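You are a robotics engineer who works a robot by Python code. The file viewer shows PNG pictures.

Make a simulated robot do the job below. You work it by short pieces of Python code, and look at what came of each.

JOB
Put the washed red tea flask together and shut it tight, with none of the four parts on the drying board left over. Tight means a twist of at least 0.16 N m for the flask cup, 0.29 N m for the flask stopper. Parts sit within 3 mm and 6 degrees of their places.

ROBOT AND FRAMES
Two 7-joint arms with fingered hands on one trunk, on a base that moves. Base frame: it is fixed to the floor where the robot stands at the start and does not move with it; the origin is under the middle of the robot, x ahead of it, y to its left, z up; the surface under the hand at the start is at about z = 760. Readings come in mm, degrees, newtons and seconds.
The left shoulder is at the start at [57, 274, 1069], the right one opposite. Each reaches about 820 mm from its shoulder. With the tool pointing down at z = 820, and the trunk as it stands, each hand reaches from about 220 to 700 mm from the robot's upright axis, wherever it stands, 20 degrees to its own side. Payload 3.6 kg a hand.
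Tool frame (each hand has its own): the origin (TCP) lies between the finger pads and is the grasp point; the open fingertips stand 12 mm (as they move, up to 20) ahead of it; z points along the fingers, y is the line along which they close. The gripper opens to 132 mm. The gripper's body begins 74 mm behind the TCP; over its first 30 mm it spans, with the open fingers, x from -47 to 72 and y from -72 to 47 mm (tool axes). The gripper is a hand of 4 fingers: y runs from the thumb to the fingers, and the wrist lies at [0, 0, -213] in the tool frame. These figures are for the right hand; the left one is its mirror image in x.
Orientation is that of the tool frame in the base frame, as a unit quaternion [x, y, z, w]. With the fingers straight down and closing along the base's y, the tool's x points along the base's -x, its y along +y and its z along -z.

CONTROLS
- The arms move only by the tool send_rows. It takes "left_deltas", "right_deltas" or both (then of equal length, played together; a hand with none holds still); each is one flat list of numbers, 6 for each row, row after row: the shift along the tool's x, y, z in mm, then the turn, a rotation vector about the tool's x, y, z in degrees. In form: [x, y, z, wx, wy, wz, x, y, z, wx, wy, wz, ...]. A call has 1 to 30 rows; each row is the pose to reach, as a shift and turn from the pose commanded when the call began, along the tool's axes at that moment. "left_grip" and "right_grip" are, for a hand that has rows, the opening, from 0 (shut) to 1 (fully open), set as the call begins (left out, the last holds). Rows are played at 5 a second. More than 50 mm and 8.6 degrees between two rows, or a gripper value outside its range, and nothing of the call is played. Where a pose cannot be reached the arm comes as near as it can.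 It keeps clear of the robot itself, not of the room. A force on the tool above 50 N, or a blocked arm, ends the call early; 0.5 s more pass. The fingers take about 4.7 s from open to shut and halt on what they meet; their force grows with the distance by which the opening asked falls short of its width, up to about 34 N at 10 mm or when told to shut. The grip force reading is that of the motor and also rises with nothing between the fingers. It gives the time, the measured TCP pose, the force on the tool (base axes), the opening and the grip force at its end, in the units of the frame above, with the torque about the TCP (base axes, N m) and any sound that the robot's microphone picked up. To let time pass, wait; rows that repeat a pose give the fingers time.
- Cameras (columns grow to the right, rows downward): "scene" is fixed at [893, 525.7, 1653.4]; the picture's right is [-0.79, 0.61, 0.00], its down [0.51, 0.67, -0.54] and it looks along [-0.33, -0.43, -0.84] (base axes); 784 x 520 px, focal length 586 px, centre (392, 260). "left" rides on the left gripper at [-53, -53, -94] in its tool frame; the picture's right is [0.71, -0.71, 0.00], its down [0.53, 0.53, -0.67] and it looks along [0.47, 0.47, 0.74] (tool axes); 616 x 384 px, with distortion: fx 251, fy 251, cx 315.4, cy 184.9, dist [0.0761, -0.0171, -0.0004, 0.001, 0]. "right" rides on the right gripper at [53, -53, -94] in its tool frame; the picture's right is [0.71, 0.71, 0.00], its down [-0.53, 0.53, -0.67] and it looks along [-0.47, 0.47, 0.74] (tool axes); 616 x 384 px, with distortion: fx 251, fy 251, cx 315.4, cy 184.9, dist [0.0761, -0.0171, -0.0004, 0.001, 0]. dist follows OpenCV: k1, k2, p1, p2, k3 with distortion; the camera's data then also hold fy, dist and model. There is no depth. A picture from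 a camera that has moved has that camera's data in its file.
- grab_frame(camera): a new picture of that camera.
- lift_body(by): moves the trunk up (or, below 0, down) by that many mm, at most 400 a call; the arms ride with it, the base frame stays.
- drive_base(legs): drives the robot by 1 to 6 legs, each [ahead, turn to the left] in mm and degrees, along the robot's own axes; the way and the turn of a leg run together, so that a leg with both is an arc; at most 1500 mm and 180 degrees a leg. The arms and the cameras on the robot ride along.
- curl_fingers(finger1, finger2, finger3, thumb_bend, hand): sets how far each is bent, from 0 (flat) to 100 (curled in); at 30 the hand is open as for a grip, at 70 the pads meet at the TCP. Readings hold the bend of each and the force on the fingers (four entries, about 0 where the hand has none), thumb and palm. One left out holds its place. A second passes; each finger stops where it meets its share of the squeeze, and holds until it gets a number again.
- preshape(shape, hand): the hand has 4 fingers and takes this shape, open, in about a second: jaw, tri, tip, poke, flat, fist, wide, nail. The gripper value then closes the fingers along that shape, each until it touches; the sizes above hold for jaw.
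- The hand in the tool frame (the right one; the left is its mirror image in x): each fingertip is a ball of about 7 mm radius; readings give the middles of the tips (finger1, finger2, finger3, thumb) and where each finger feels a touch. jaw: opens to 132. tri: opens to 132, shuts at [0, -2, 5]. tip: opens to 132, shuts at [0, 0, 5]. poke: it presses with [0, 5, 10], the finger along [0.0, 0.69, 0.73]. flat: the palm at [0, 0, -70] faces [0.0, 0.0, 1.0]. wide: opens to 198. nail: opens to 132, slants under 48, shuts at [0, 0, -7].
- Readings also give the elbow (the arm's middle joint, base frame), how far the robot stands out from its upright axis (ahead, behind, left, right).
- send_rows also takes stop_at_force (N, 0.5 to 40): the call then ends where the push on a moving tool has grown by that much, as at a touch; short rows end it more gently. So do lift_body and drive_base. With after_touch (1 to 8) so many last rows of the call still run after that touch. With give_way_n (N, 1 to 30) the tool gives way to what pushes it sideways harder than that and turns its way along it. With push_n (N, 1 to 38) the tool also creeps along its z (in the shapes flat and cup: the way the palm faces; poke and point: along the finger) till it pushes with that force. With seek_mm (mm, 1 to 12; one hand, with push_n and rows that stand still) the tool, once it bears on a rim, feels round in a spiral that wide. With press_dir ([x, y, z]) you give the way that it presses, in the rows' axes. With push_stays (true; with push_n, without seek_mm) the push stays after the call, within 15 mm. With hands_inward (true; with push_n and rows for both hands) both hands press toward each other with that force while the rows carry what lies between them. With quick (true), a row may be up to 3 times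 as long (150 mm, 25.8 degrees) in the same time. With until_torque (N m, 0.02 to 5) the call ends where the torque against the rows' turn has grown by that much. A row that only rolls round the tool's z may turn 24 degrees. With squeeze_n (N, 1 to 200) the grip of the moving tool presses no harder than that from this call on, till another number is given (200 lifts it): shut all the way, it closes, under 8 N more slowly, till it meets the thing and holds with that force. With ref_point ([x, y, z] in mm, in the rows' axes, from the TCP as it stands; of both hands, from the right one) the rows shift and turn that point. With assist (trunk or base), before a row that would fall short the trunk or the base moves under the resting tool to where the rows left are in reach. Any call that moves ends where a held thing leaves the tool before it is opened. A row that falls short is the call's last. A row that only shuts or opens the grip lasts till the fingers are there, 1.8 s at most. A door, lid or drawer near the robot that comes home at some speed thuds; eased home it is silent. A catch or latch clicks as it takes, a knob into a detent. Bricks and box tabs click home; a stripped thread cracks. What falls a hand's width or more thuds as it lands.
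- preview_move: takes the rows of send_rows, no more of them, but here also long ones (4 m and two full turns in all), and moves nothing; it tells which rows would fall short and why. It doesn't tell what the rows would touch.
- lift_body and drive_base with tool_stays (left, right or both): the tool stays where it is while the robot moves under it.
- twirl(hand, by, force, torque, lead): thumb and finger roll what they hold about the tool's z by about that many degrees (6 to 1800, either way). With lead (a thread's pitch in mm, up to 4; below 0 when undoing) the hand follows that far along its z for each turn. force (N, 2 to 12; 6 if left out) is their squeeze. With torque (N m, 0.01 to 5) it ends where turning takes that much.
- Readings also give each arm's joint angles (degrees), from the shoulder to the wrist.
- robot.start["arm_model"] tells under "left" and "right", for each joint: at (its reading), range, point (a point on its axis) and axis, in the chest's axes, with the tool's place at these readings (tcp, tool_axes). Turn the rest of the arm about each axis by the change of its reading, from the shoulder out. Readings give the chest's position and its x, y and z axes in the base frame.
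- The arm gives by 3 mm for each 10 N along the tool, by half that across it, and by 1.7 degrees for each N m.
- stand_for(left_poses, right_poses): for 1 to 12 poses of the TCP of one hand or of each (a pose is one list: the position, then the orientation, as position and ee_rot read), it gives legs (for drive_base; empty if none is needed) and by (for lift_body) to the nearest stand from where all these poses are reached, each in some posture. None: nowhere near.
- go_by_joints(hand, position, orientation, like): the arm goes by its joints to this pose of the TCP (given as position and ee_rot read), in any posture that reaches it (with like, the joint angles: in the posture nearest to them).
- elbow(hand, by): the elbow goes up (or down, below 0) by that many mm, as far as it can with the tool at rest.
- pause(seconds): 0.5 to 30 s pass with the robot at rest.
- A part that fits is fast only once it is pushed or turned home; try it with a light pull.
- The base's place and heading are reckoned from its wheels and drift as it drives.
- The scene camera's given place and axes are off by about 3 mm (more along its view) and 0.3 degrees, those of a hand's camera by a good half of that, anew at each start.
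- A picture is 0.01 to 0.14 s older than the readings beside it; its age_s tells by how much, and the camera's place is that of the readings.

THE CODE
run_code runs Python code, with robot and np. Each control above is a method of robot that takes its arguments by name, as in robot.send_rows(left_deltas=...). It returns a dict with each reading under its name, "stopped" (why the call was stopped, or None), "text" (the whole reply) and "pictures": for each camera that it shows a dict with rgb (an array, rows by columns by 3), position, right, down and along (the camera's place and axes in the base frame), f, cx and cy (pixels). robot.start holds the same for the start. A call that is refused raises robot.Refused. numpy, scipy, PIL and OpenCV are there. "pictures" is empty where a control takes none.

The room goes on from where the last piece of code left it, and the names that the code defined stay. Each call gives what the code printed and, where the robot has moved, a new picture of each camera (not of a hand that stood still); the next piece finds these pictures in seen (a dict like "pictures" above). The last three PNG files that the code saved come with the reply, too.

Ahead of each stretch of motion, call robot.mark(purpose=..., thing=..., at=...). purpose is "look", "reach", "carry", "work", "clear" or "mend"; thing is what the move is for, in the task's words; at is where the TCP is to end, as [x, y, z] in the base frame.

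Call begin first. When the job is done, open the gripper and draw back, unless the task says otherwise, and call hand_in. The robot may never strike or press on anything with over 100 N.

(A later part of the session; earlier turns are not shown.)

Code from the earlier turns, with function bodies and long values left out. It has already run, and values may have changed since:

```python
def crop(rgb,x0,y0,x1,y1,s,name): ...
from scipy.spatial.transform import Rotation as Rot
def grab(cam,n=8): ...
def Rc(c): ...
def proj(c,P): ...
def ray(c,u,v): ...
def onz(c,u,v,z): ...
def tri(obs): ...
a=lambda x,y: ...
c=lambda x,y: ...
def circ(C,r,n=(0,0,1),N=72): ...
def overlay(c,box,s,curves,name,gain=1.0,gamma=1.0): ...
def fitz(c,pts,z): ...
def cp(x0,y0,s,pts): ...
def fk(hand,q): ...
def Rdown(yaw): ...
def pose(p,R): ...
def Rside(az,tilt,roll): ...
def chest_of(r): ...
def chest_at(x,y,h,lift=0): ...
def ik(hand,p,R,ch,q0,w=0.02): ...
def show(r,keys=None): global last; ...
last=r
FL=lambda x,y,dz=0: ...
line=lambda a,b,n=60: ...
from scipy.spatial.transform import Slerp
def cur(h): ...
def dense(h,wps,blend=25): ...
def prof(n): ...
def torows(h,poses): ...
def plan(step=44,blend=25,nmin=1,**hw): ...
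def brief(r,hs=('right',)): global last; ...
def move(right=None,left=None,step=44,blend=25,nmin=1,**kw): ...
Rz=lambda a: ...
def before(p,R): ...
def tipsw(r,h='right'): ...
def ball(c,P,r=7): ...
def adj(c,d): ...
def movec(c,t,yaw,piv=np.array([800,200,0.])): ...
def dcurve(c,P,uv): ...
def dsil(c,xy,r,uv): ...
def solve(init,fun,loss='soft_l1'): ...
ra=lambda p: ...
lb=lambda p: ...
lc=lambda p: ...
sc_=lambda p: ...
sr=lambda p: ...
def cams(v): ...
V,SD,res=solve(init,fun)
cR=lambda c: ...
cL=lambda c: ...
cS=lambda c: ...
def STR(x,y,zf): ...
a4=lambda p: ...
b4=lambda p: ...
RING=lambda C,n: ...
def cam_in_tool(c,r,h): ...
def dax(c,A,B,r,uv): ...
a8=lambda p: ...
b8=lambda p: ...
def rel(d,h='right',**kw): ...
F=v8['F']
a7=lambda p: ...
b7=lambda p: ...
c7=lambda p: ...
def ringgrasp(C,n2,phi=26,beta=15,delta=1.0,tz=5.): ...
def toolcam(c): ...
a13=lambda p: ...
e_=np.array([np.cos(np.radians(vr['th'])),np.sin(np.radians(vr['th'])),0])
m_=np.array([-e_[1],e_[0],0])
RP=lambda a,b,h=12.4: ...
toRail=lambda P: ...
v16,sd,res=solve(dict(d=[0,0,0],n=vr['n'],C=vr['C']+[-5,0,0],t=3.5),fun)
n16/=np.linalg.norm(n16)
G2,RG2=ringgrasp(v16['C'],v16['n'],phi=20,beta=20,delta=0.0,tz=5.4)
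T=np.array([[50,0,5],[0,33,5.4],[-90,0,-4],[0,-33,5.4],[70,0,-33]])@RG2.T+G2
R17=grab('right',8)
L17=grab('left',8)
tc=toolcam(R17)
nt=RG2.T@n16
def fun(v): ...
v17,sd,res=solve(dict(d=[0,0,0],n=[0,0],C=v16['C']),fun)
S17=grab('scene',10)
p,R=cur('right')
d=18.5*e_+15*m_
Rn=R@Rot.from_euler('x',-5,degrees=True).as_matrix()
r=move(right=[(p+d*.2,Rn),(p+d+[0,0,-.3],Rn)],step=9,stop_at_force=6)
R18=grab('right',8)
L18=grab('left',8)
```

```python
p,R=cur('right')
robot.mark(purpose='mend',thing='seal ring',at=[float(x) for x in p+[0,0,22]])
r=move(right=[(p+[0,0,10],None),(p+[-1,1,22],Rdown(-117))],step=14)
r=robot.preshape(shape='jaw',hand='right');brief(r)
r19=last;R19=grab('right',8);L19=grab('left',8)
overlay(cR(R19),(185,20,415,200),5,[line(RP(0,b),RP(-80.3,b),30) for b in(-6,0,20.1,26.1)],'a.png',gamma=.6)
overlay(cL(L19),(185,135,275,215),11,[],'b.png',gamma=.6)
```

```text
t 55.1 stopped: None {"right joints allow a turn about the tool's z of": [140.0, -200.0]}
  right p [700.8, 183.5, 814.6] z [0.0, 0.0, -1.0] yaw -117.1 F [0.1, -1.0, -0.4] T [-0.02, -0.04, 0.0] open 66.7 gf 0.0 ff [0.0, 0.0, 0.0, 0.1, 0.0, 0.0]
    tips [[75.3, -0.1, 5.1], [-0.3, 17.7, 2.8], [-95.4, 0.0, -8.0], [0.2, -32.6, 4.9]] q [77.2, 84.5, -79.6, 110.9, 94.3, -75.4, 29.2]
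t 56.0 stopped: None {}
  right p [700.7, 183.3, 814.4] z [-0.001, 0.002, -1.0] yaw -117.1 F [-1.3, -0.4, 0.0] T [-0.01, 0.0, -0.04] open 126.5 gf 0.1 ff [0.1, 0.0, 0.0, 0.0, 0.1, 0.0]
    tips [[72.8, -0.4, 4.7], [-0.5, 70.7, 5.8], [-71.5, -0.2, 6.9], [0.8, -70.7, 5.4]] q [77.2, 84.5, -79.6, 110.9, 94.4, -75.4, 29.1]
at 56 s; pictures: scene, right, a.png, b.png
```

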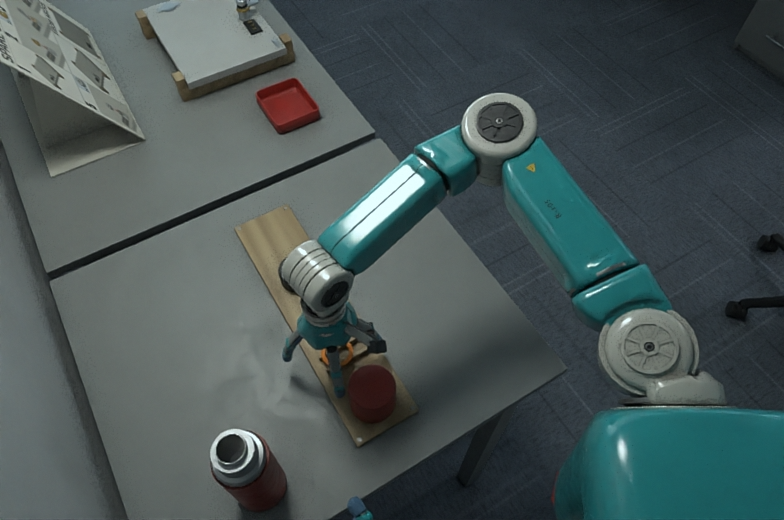

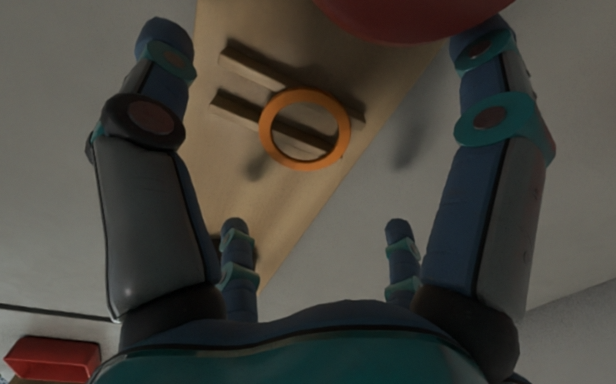

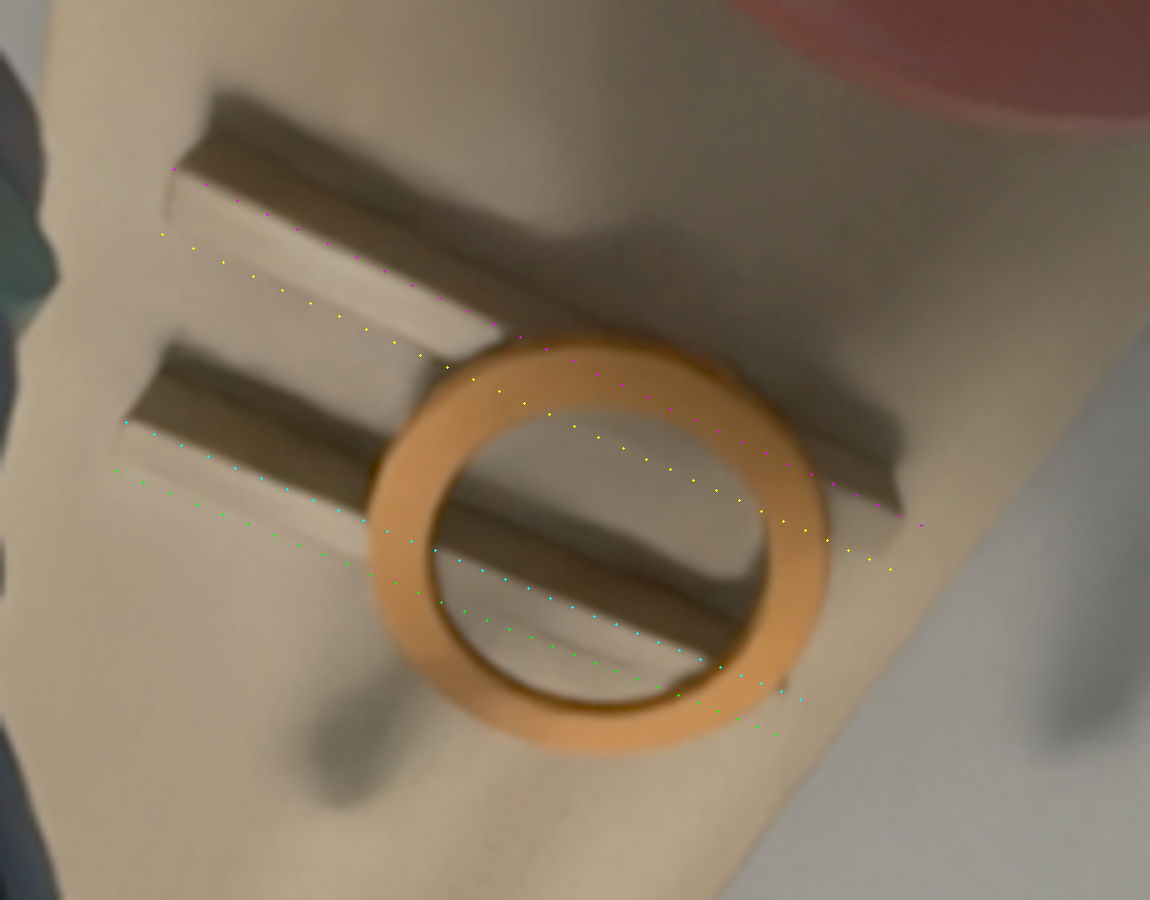

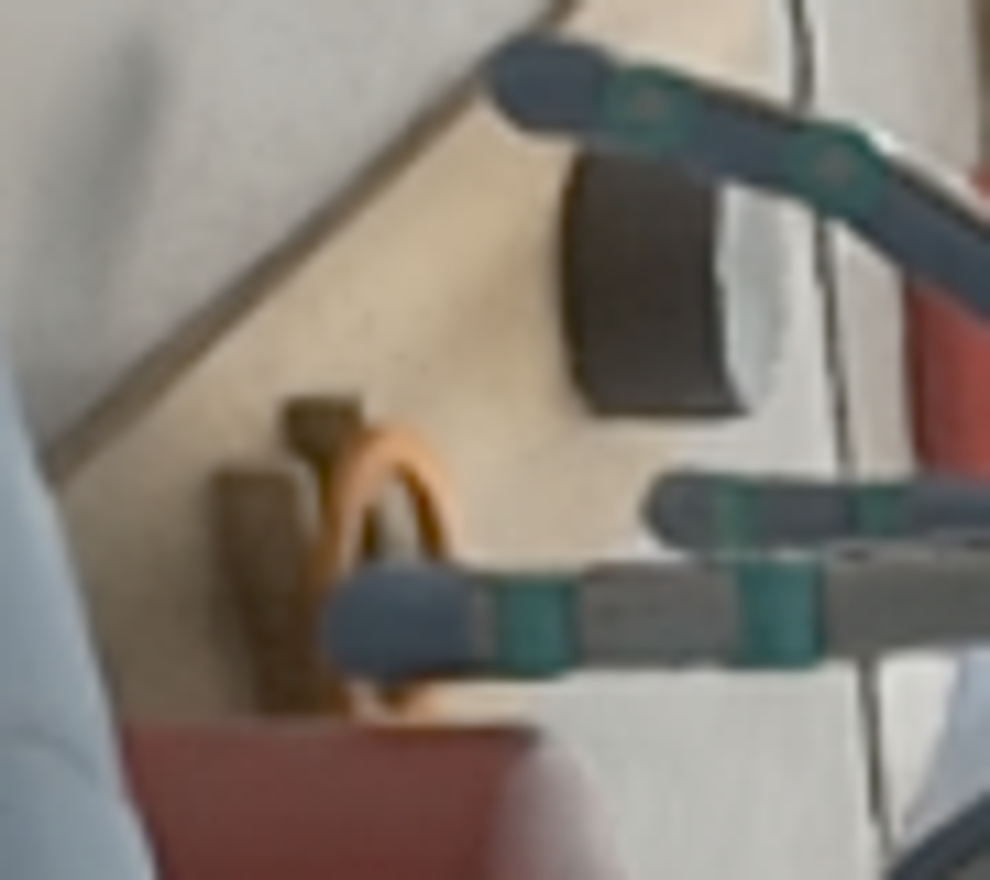

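```python
a19=lambda p:cp(185,20,5,p)
def fun(v):
    c=adj(cR(R19),[*v['d'],0,0,0]);C=v['C']
    return [v['d']*.3,proj(c,[RP(-80,0),RP(-80,26),RP(0,0),RP(0,26)])-a19([(125,420),(174,168),(789,693),(906,516)]),
      dcurve(c,circ(C,v['ri']),a19([(590,406),(680,425),(745,480),(768,550),(745,635),(690,693),(610,715),(520,692),(455,630),(431,555),(455,475),(520,422)])),
      dcurve(c,circ(C,v['ro']),a19([(369,545),(395,640),(470,718),(540,748),(610,754),(700,733),(780,675),(828,550)])),[3*(toRail(C)[2]-15.7)]]
v19,sd,res=solve(dict(d=[0,0,0],C=RP(-25,6,15.7),ri=19,ro=26),fun);print(v19,res.fun.round(1),toRail(v19['C']))
c19=toRail(v19['C']);cupr=toRail(V['cup'])
for rot in (0,-4,-8,-12):
  for rr in (33,37):
    u=np.array([-np.sin(np.radians(rot)),np.cos(np.radians(rot))]);w=np.array([u[1],-u[0]])
    kn=c19[:2]+u*(58.7+(rr-33)*.65)-w*7.9
    print(rot,rr,'gap finger across',(c19[:2]-w*rr)[1].round(1),'+x finger',(c19[:2]+w*rr).round(1),'+y corner',(c19[:2]+u*25.8+w*4.5)[1].round(1),'cup clr',(np.linalg.norm(kn-cupr[:2])-34.7).round(1))
```

```text
{'d': array([ 1.15,  1.19, -1.78]), 'C': array([693.83, 183.16, 783.85]), 'ri': np.float64(19.143015434308328), 'ro': np.float64(25.695032980051593)} [ 0.3  0.4 -0.5  0.1 -0.5 -0.3  0.2  0.2 -0.3  0.2  0.6  0.3  0.5  0.5
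 -0.3 -0.9  0.4  0.8  0.1 -0.7 -0.6 -0.3  0.1 -0.2  0.3  0.7  0.7  0.2
 -0.4 -0.7 -0.3  0. ] [-28.74   6.79  15.7 ]
0 33 gap finger across 6.8 +x finger [4.3 6.8] +y corner 32.6 cup clr 0.5
0 37 gap finger across 6.8 +x finger [8.3 6.8] +y corner 32.6 cup clr -2.1
-4 33 gap finger across 9.1 +x finger [4.2 4.5] +y corner 32.2 cup clr 0.8
-4 37 gap finger across 9.4 +x finger [8.2 4.2] +y corner 32.2 cup clr -1.7
-8 33 gap finger across 11.4 +x finger [3.9 2.2] +y corner 31.7 cup clr 1.8
-8 37 gap finger across 11.9 +x finger [7.9 1.6] +y corner 31.7 cup clr -0.5
-12 33 gap finger across 13.7 +x finger [ 3.5 -0.1] +y corner 31.1 cup clr 3.5
-12 37 gap finger across 14.5 +x finger [ 7.5 -0.9] +y corner 31.1 cup clr 1.4
at 56 s; pictures: none, as the robot has not moved
```

```python
RG3=Rot.from_rotvec(e_*np.radians(2.2)).as_matrix()@Rdown(-103.3);print(RG3[:,2]@m_)
G3=RP(-27.7,6.2,12.0)-5.3*RG3[:,2];G3[2]=785.0;print(G3)
robot.mark(purpose='reach',thing='seal ring',at=[float(x) for x in G3])
at,L=dense('right',[(G3+[0,0,11.5],RG3)])
us=[.01,.03,.06,.11,.17,.25,.35,.47,.6,.74,.86,.95,1]
r=robot.send_rows(right_deltas=torows('right',[at(u*L) for u in us]),right_grip=59/132,squeeze_n=10);brief(r)
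def ringview():
    Rk=grab('right',8);Lk=grab('left',8);p,R=cur('right');tc=toolcam(Rk)
    dz=p[2]-783.6
    overlay(tc,(205,70,425,230),5,RING(R.T@(v19['C']-G3)*[1,1,0]+R.T@[0,0,-dz]+[.8,0,0],R.T@[0,0,1.]),'a.png',gamma=.6)
    overlay(cL(Lk),(185,145,275,225),11,[],'b.png',gamma=.6);return Rk,Lk
r20=last;R20,L20=ringview();S20=grab('scene',8)
overlay(cS(S20),(295,310,405,430),8,[circ(V['cup'],34.3)],'c.png',gamma=.6)
```

```text
0.03838780908751995
[694.75 182.24 785.  ]
t 59.0 stopped: None {"right joints allow a turn about the tool's z of": [160.0, -180.0]}
  right p [693.1, 181.9, 796.1] z [0.005, 0.042, -0.999] yaw -103.1 F [0.1, 0.2, 0.0] T [0.03, -0.01, 0.03] open 58.1 gf 0.1 ff [0.0, 0.0, 0.0, 0.0, 0.1, 0.0]
    tips [[36.3, 0.3, 5.2], [0.5, 36.0, 4.9], [-36.0, 0.4, 4.4], [-0.2, -37.4, 6.5]] q [74.1, 84.6, -79.3, 109.3, 95.5, -73.0, 12.4]
at 59 s; pictures: scene, right, a.png, b.png, c.png
```

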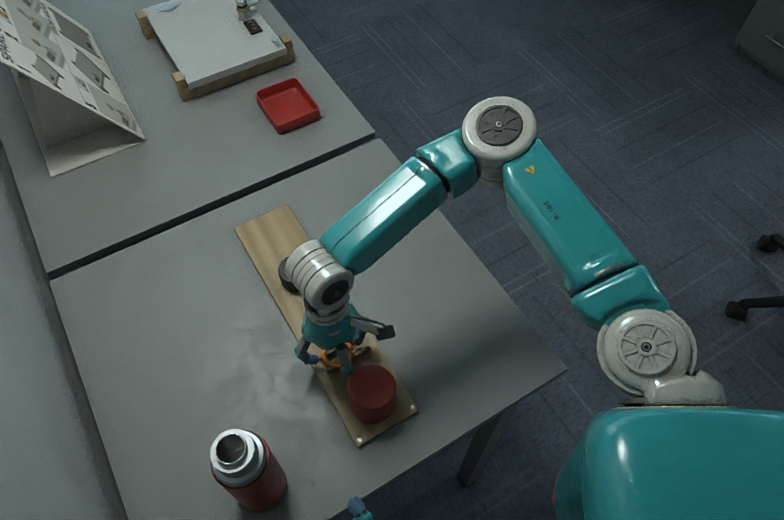

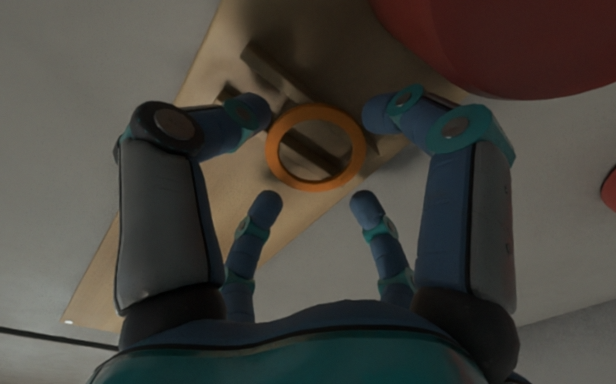

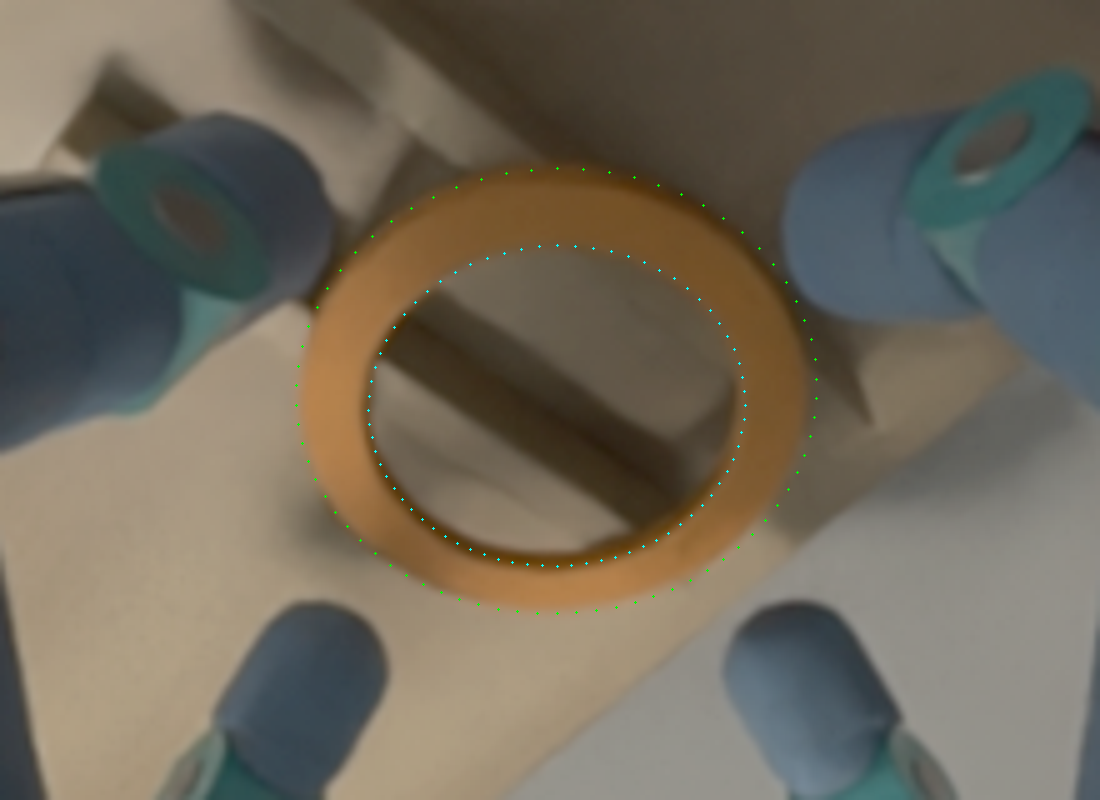

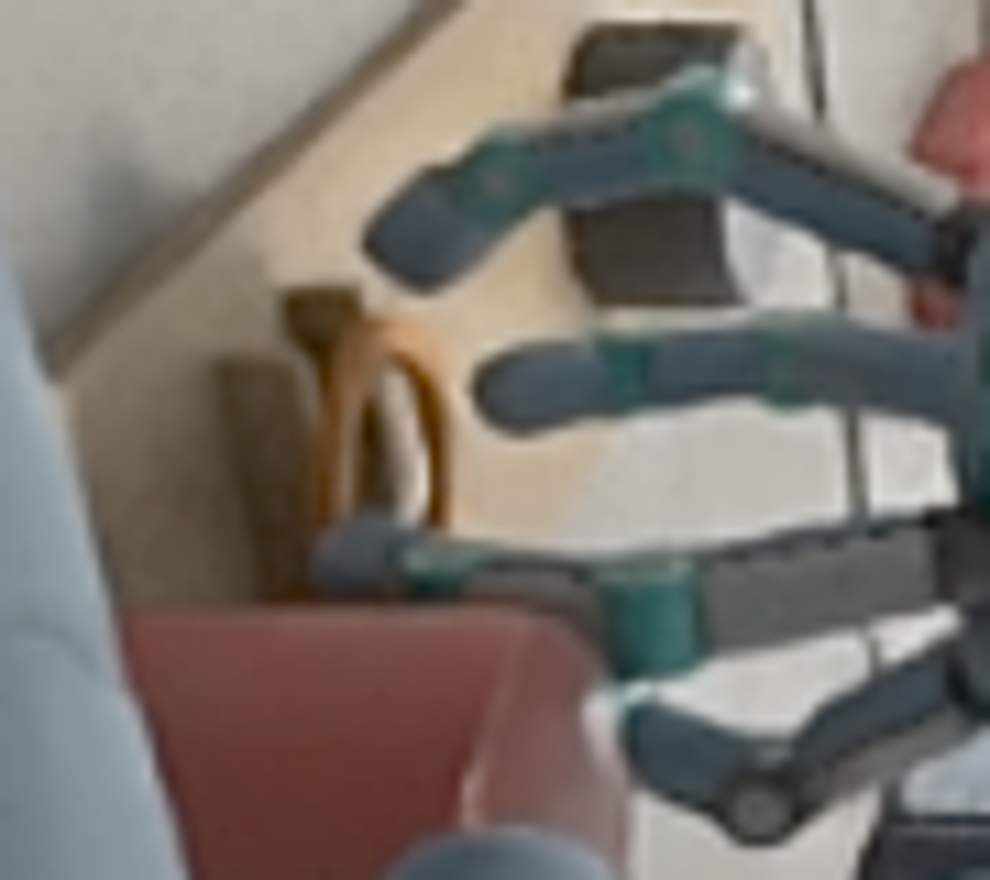

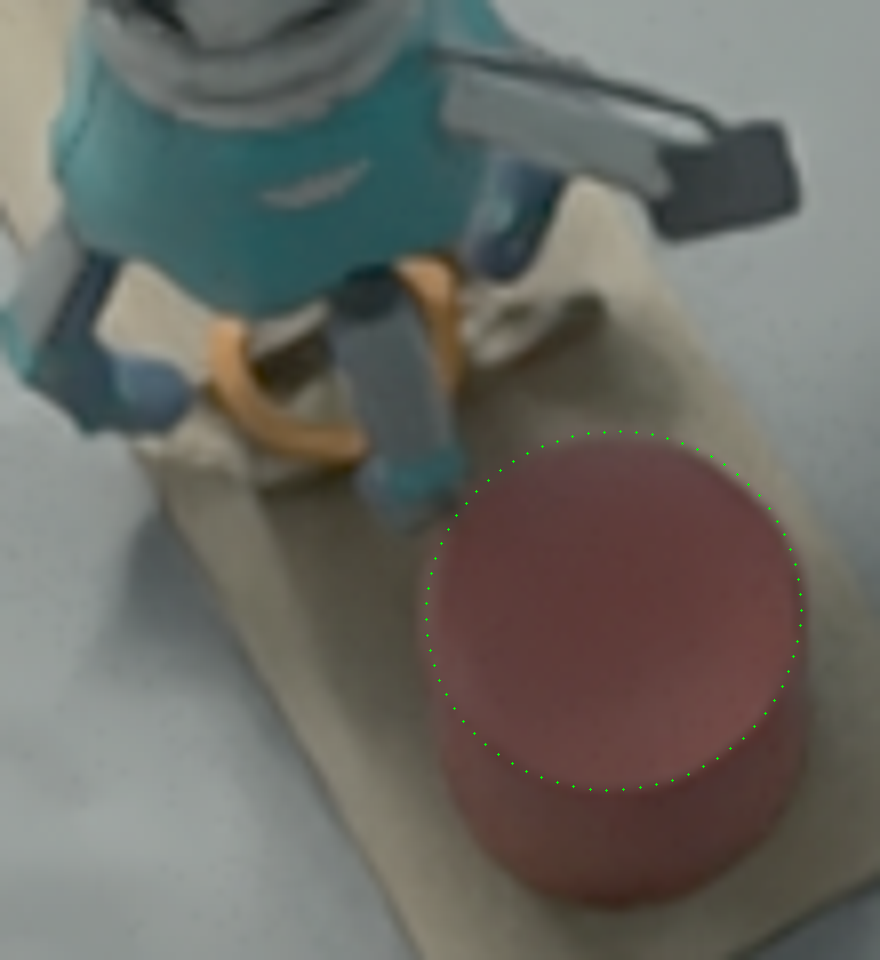

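```python
r=rel([0,0,-11.2],step=5,stop_at_force=3)
r21=last;R21,L21=ringview()
```

```text
t 60.1 stopped: None {"right joints allow a turn about the tool's z of": [160.0, -180.0]}
  right p [694.6, 181.5, 784.4] z [0.006, 0.043, -0.999] yaw -103.2 F [-0.7, -0.7, -1.0] T [-0.01, 0.0, 0.0] open 58.1 gf 0.0 ff [0.1, 0.0, 0.0, 0.0, 0.0, 0.1]
    tips [[36.3, 0.3, 5.2], [0.5, 36.0, 4.9], [-36.0, 0.4, 4.4], [-0.2, -37.4, 6.5]] q [73.0, 83.8, -79.7, 108.7, 94.5, -71.8, 12.4]
at 60 s; pictures: scene, right, a.png, b.png
```

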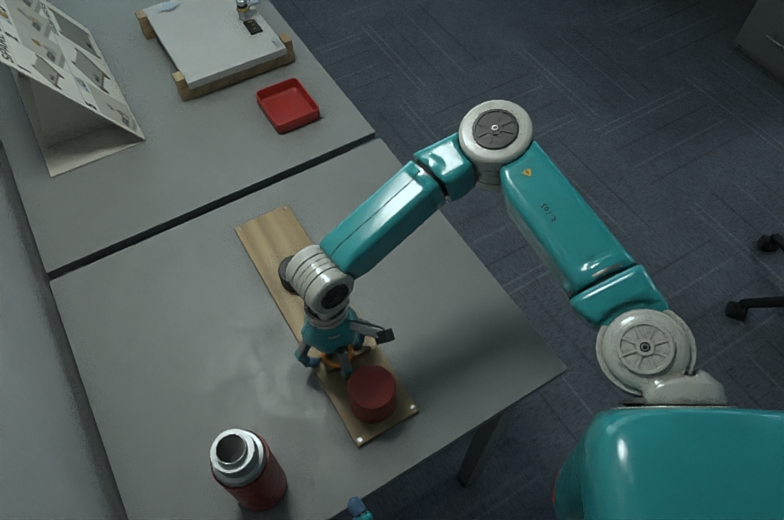

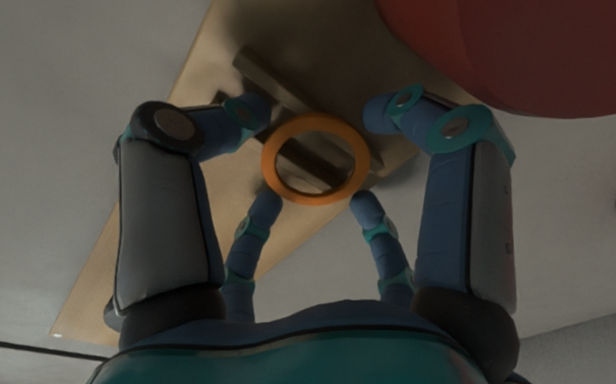

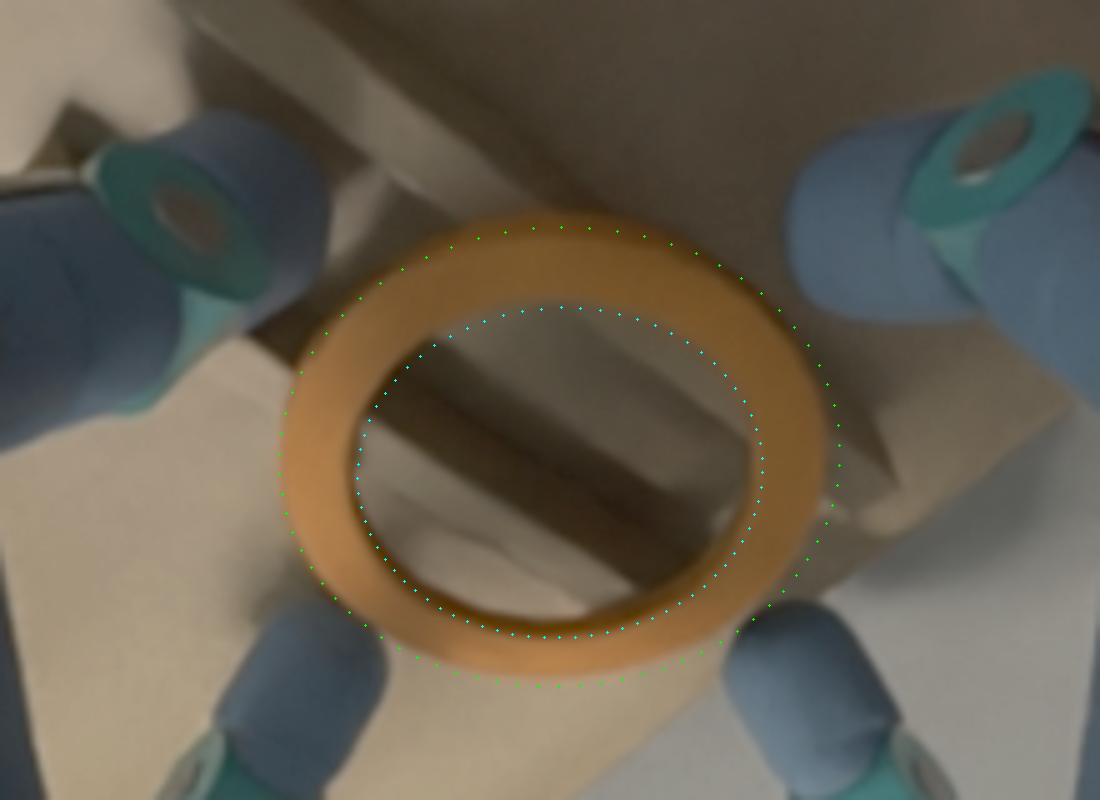

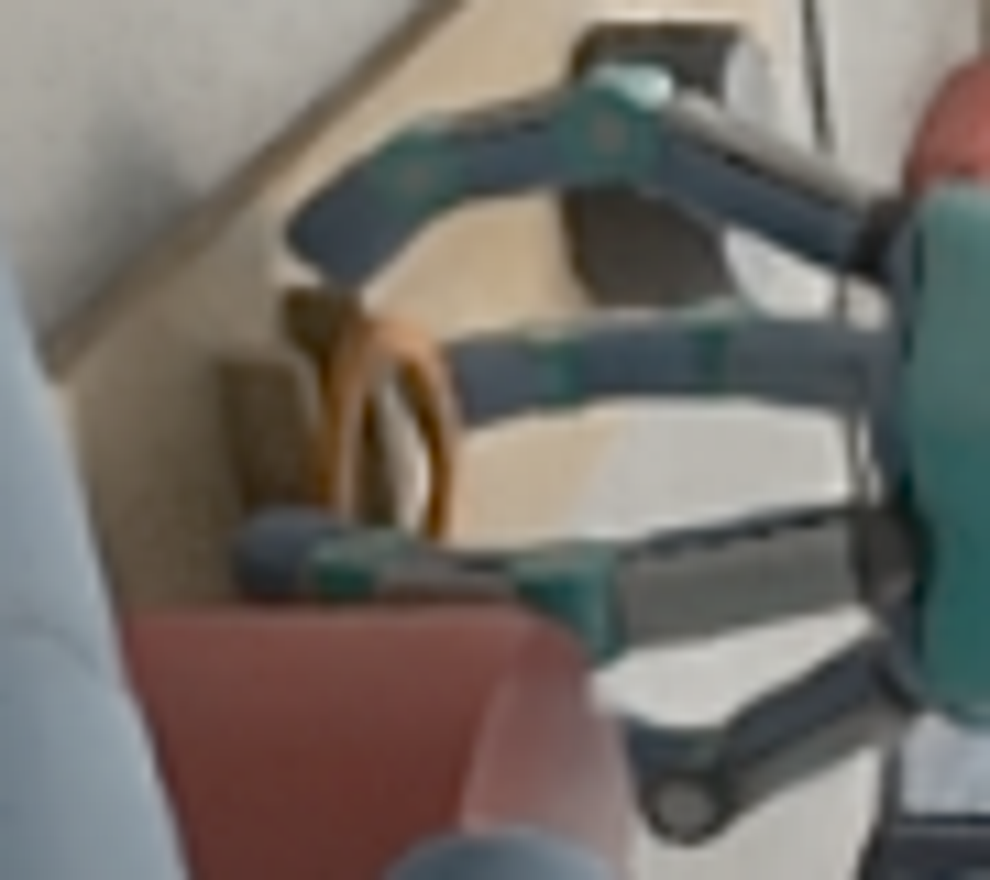

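```python
p,R=cur('right')
r=robot.send_rows(right_deltas=torows('right',[(p+[0,0,z],R) for z in(.2,.4,.5,.6,.7,.7)]),right_grip=46.5/132,squeeze_n=2);brief(r)
r22=last;R22,L22=ringview()
```

```text
t 61.7 stopped: None {'right_touch': [[24.5, -0.6, 5.1], [-1.6, 26.6, 6.1], [-26.1, 1.4, 2.7], [-1.0, -23.6, 4.4]], "right joints allow a turn about the tool's z of": [160.0, -180.0]}
  right p [694.6, 181.0, 786.3] z [0.008, 0.042, -0.999] yaw -103.1 F [1.6, 0.4, -0.1] T [0.02, 0.01, 0.05] open 49.4 gf 1.4 ff [1.1, 1.6, 0.8, 0.1, 0.6, 0.0]
    tips [[31.0, -0.3, 5.0], [-0.6, 31.2, 4.4], [-31.3, 0.1, 4.9], [0.0, -29.8, 5.0]] q [73.0, 83.9, -79.6, 108.8, 94.6, -71.9, 12.4]
at 62 s; pictures: scene, right, a.png, b.png
```

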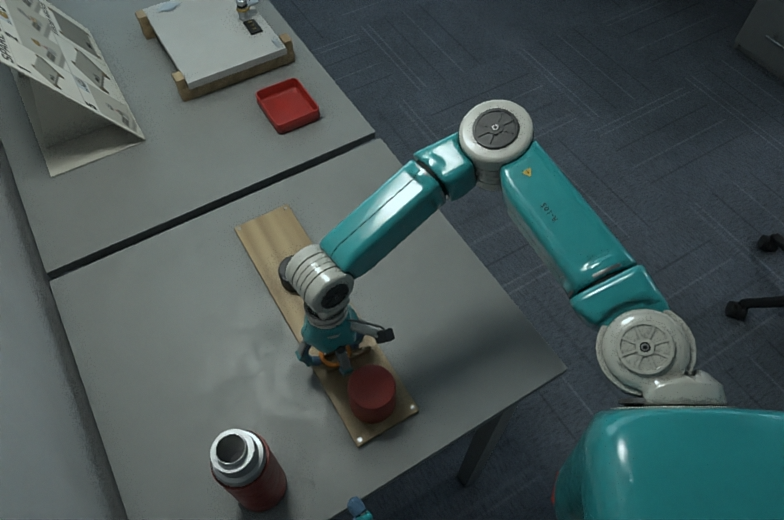

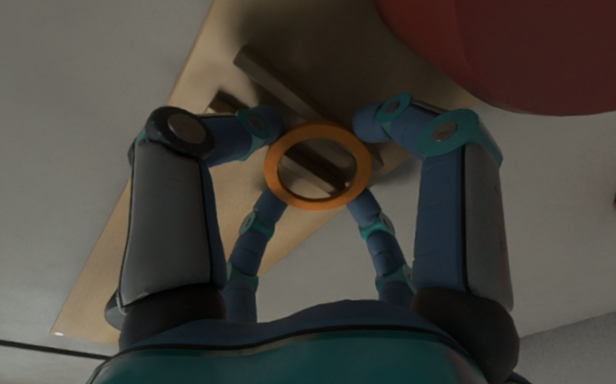

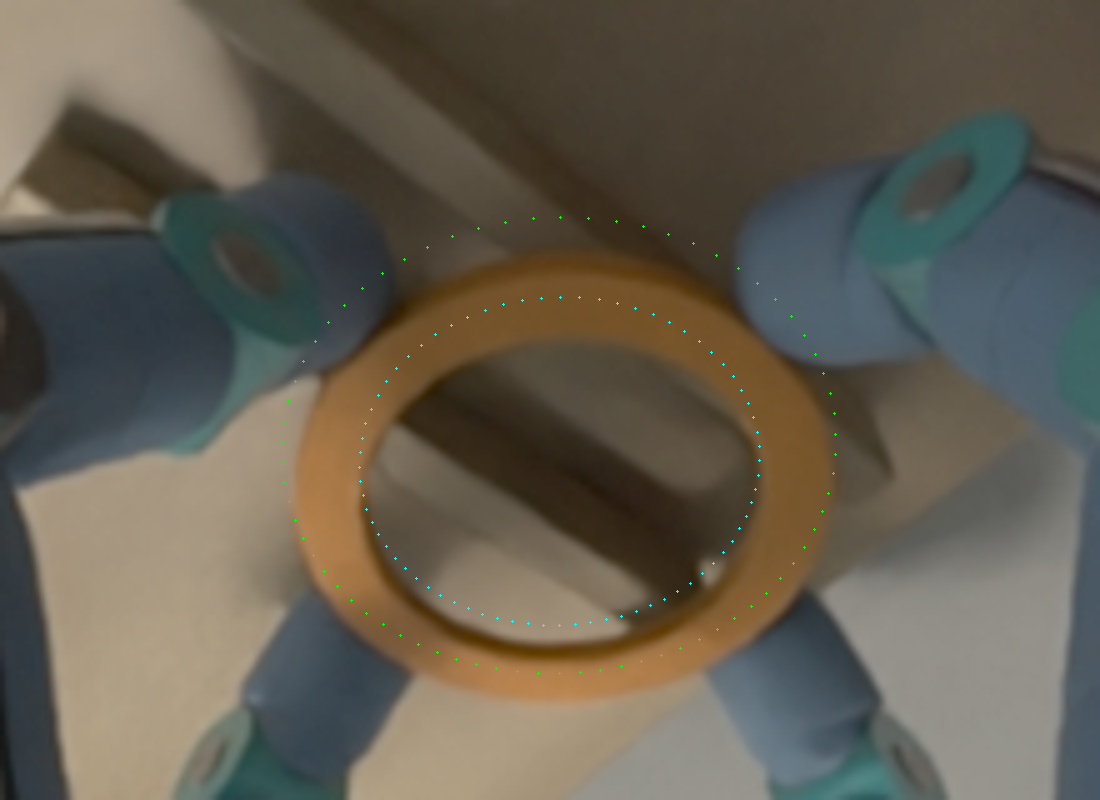

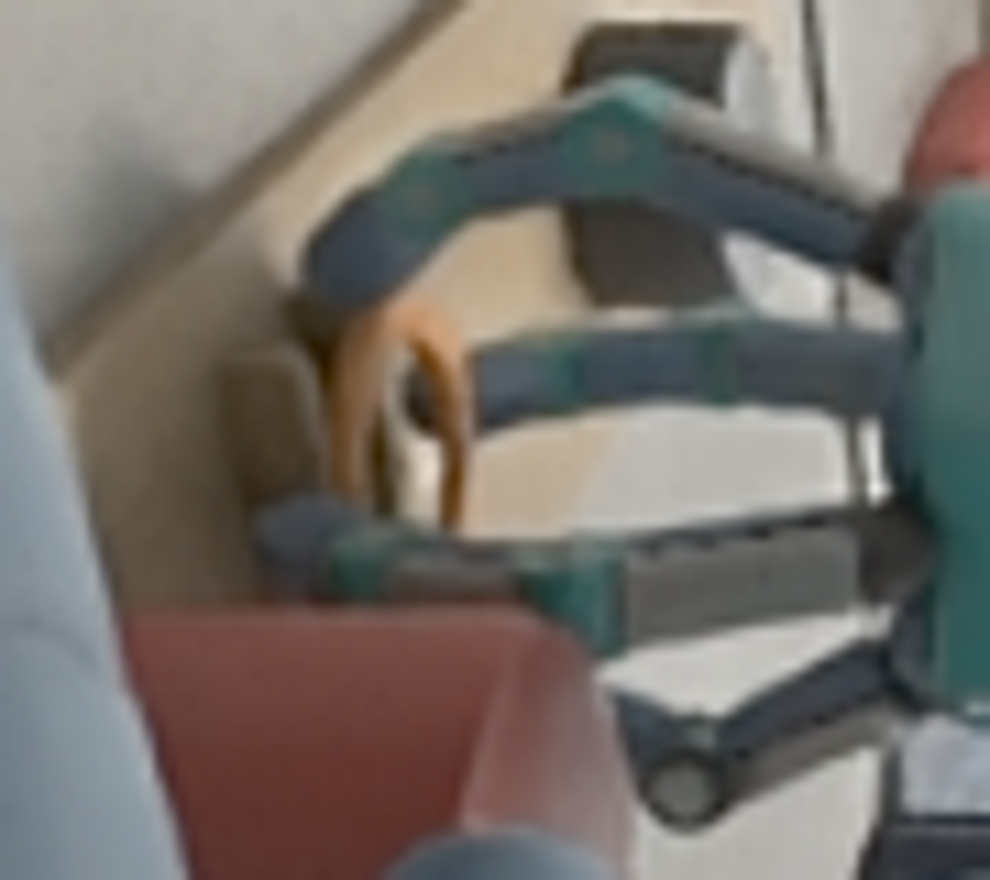

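```python
robot.mark(purpose='carry',thing='seal ring',at=[897,274,957])
r=rel([1,-2,22],step=9)
r23=last;R23=grab('right',8);L23=grab('left',8)
overlay(R23,(205,70,425,230),5,[],'a.png',gamma=.6)
overlay(L23,(185,145,275,225),11,[],'b.png',gamma=.6)
```

```text
t 63.1 stopped: None {'right_touch': [[24.4, -1.0, 4.9], [1.0, 26.2, 3.3], [-26.1, 1.1, 2.5], [-0.6, -24.3, 3.9]], "right joints allow a turn about the tool's z of": [160.0, -180.0]}
  right p [695.8, 178.2, 809.8] z [0.005, 0.042, -0.999] yaw -103.1 F [0.4, 0.3, 0.6] T [-0.02, -0.01, -0.01] open 49.3 gf 1.4 ff [0.9, 1.0, 0.8, 0.1, 0.9, 0.0]
    tips [[31.0, -0.3, 5.0], [0.0, 31.1, 5.5], [-31.3, 0.1, 4.9], [0.0, -29.8, 5.0]] q [74.9, 85.0, -78.1, 108.7, 96.6, -74.7, 11.7]
at 63 s; pictures: scene, right, a.png, b.png
```

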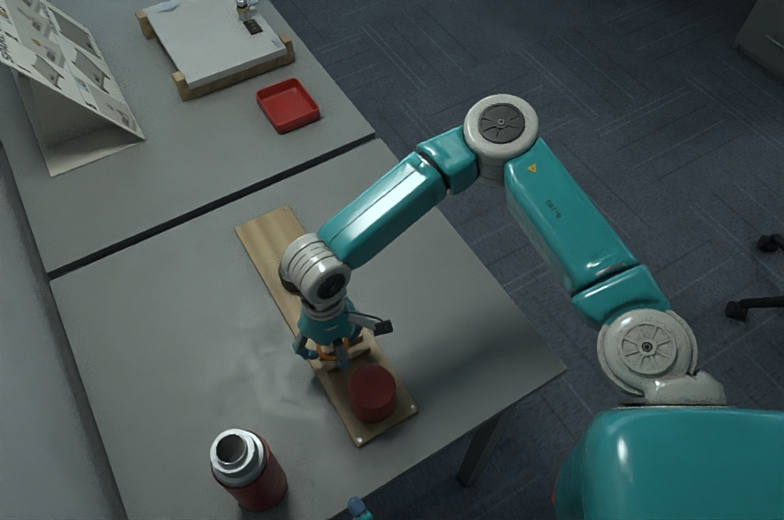

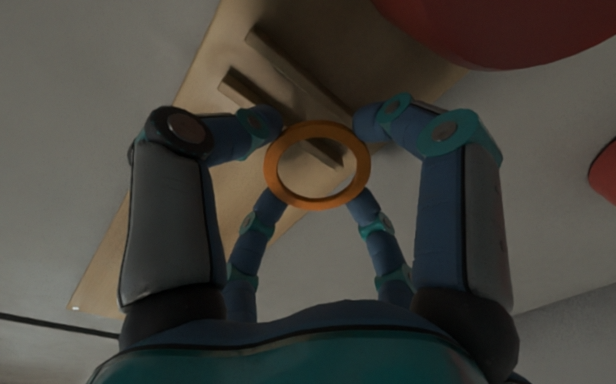

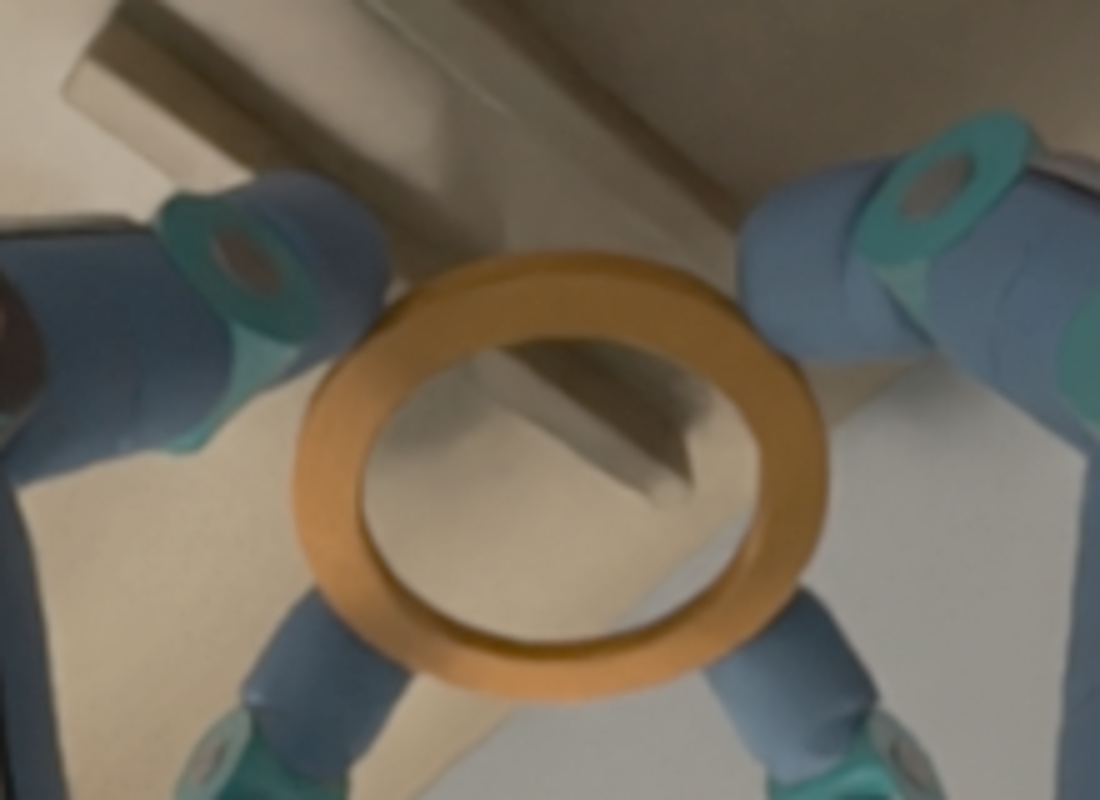

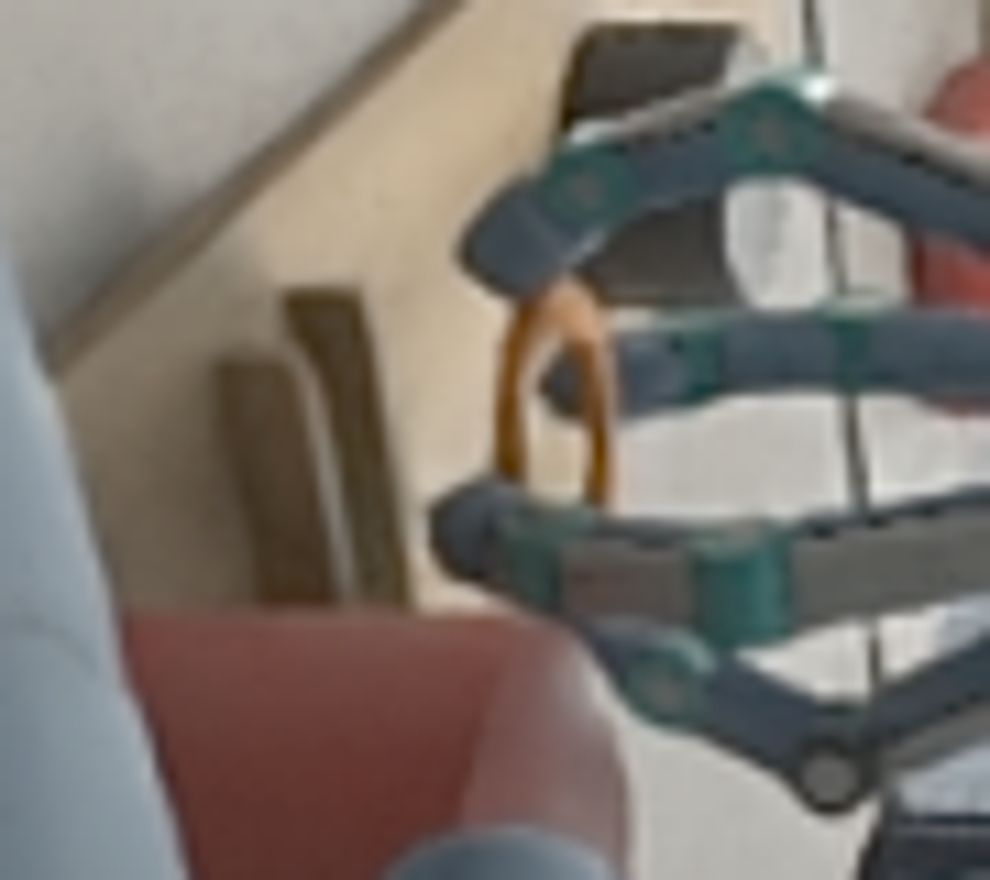

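```python
A_=Rot.align_vectors([[0,0,1]],[[-.035,.009,1]])[0].as_matrix();RP1=Rdown(-54)@A_
p,R=cur('right');sl=Slerp([0,1],Rot.from_matrix([R,RP1]))
W=[(p+[3,-2,45],sl(.05).as_matrix()),((770,200,960),sl(.55).as_matrix()),((840,240,988),sl(.85).as_matrix()),((896.7,274.1,988),RP1),((896.7,274.1,969),RP1)]
t=robot.preview_move(**plan(right=W,step=32,blend=35))['text'];print(t)
if t.startswith('every'):
    r=move(right=W,step=32,blend=35)
    r24=last;R24=grab('right',8);L24=grab('left',8)
    overlay(R24,(245,80,395,220),7,[],'a.png',gamma=.7)
    overlay(cL(L24),(295,15,385,115),10,[circ(F+[0,0,10],18.2)],'b.png',gamma=.7)
```

```text
every row is in reach
right fingertips at the last pose, as now bent (base frame): [[878.0, 301.0, 963.0], [921.0, 294.0, 962.0], [914.0, 251.0, 961.0], [871.0, 259.0, 962.0]]
t 66.4 stopped: None {'right_touch': [[25.0, -1.1, 4.9], [0.8, 25.8, 3.9], [-26.5, 0.8, 3.1], [-0.5, -25.4, 4.1]], "right joints allow a turn about the tool's z of": [200.0, -150.0]}
  right p [895.7, 275.7, 966.7] z [-0.028, 0.016, -0.999] yaw -53.7 F [0.2, 0.3, 0.6] T [0.0, -0.01, 0.01] open 49.3 gf 2.1 ff [0.9, 1.0, 0.8, 0.0, 0.8, 0.0]
    tips [[31.0, -0.3, 5.0], [0.0, 31.1, 5.5], [-31.3, 0.1, 4.9], [0.0, -29.8, 5.0]] q [100.1, 50.2, -72.4, 81.9, 103.9, -98.7, -22.4]
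at 66 s; pictures: scene, right, a.png, b.png
```

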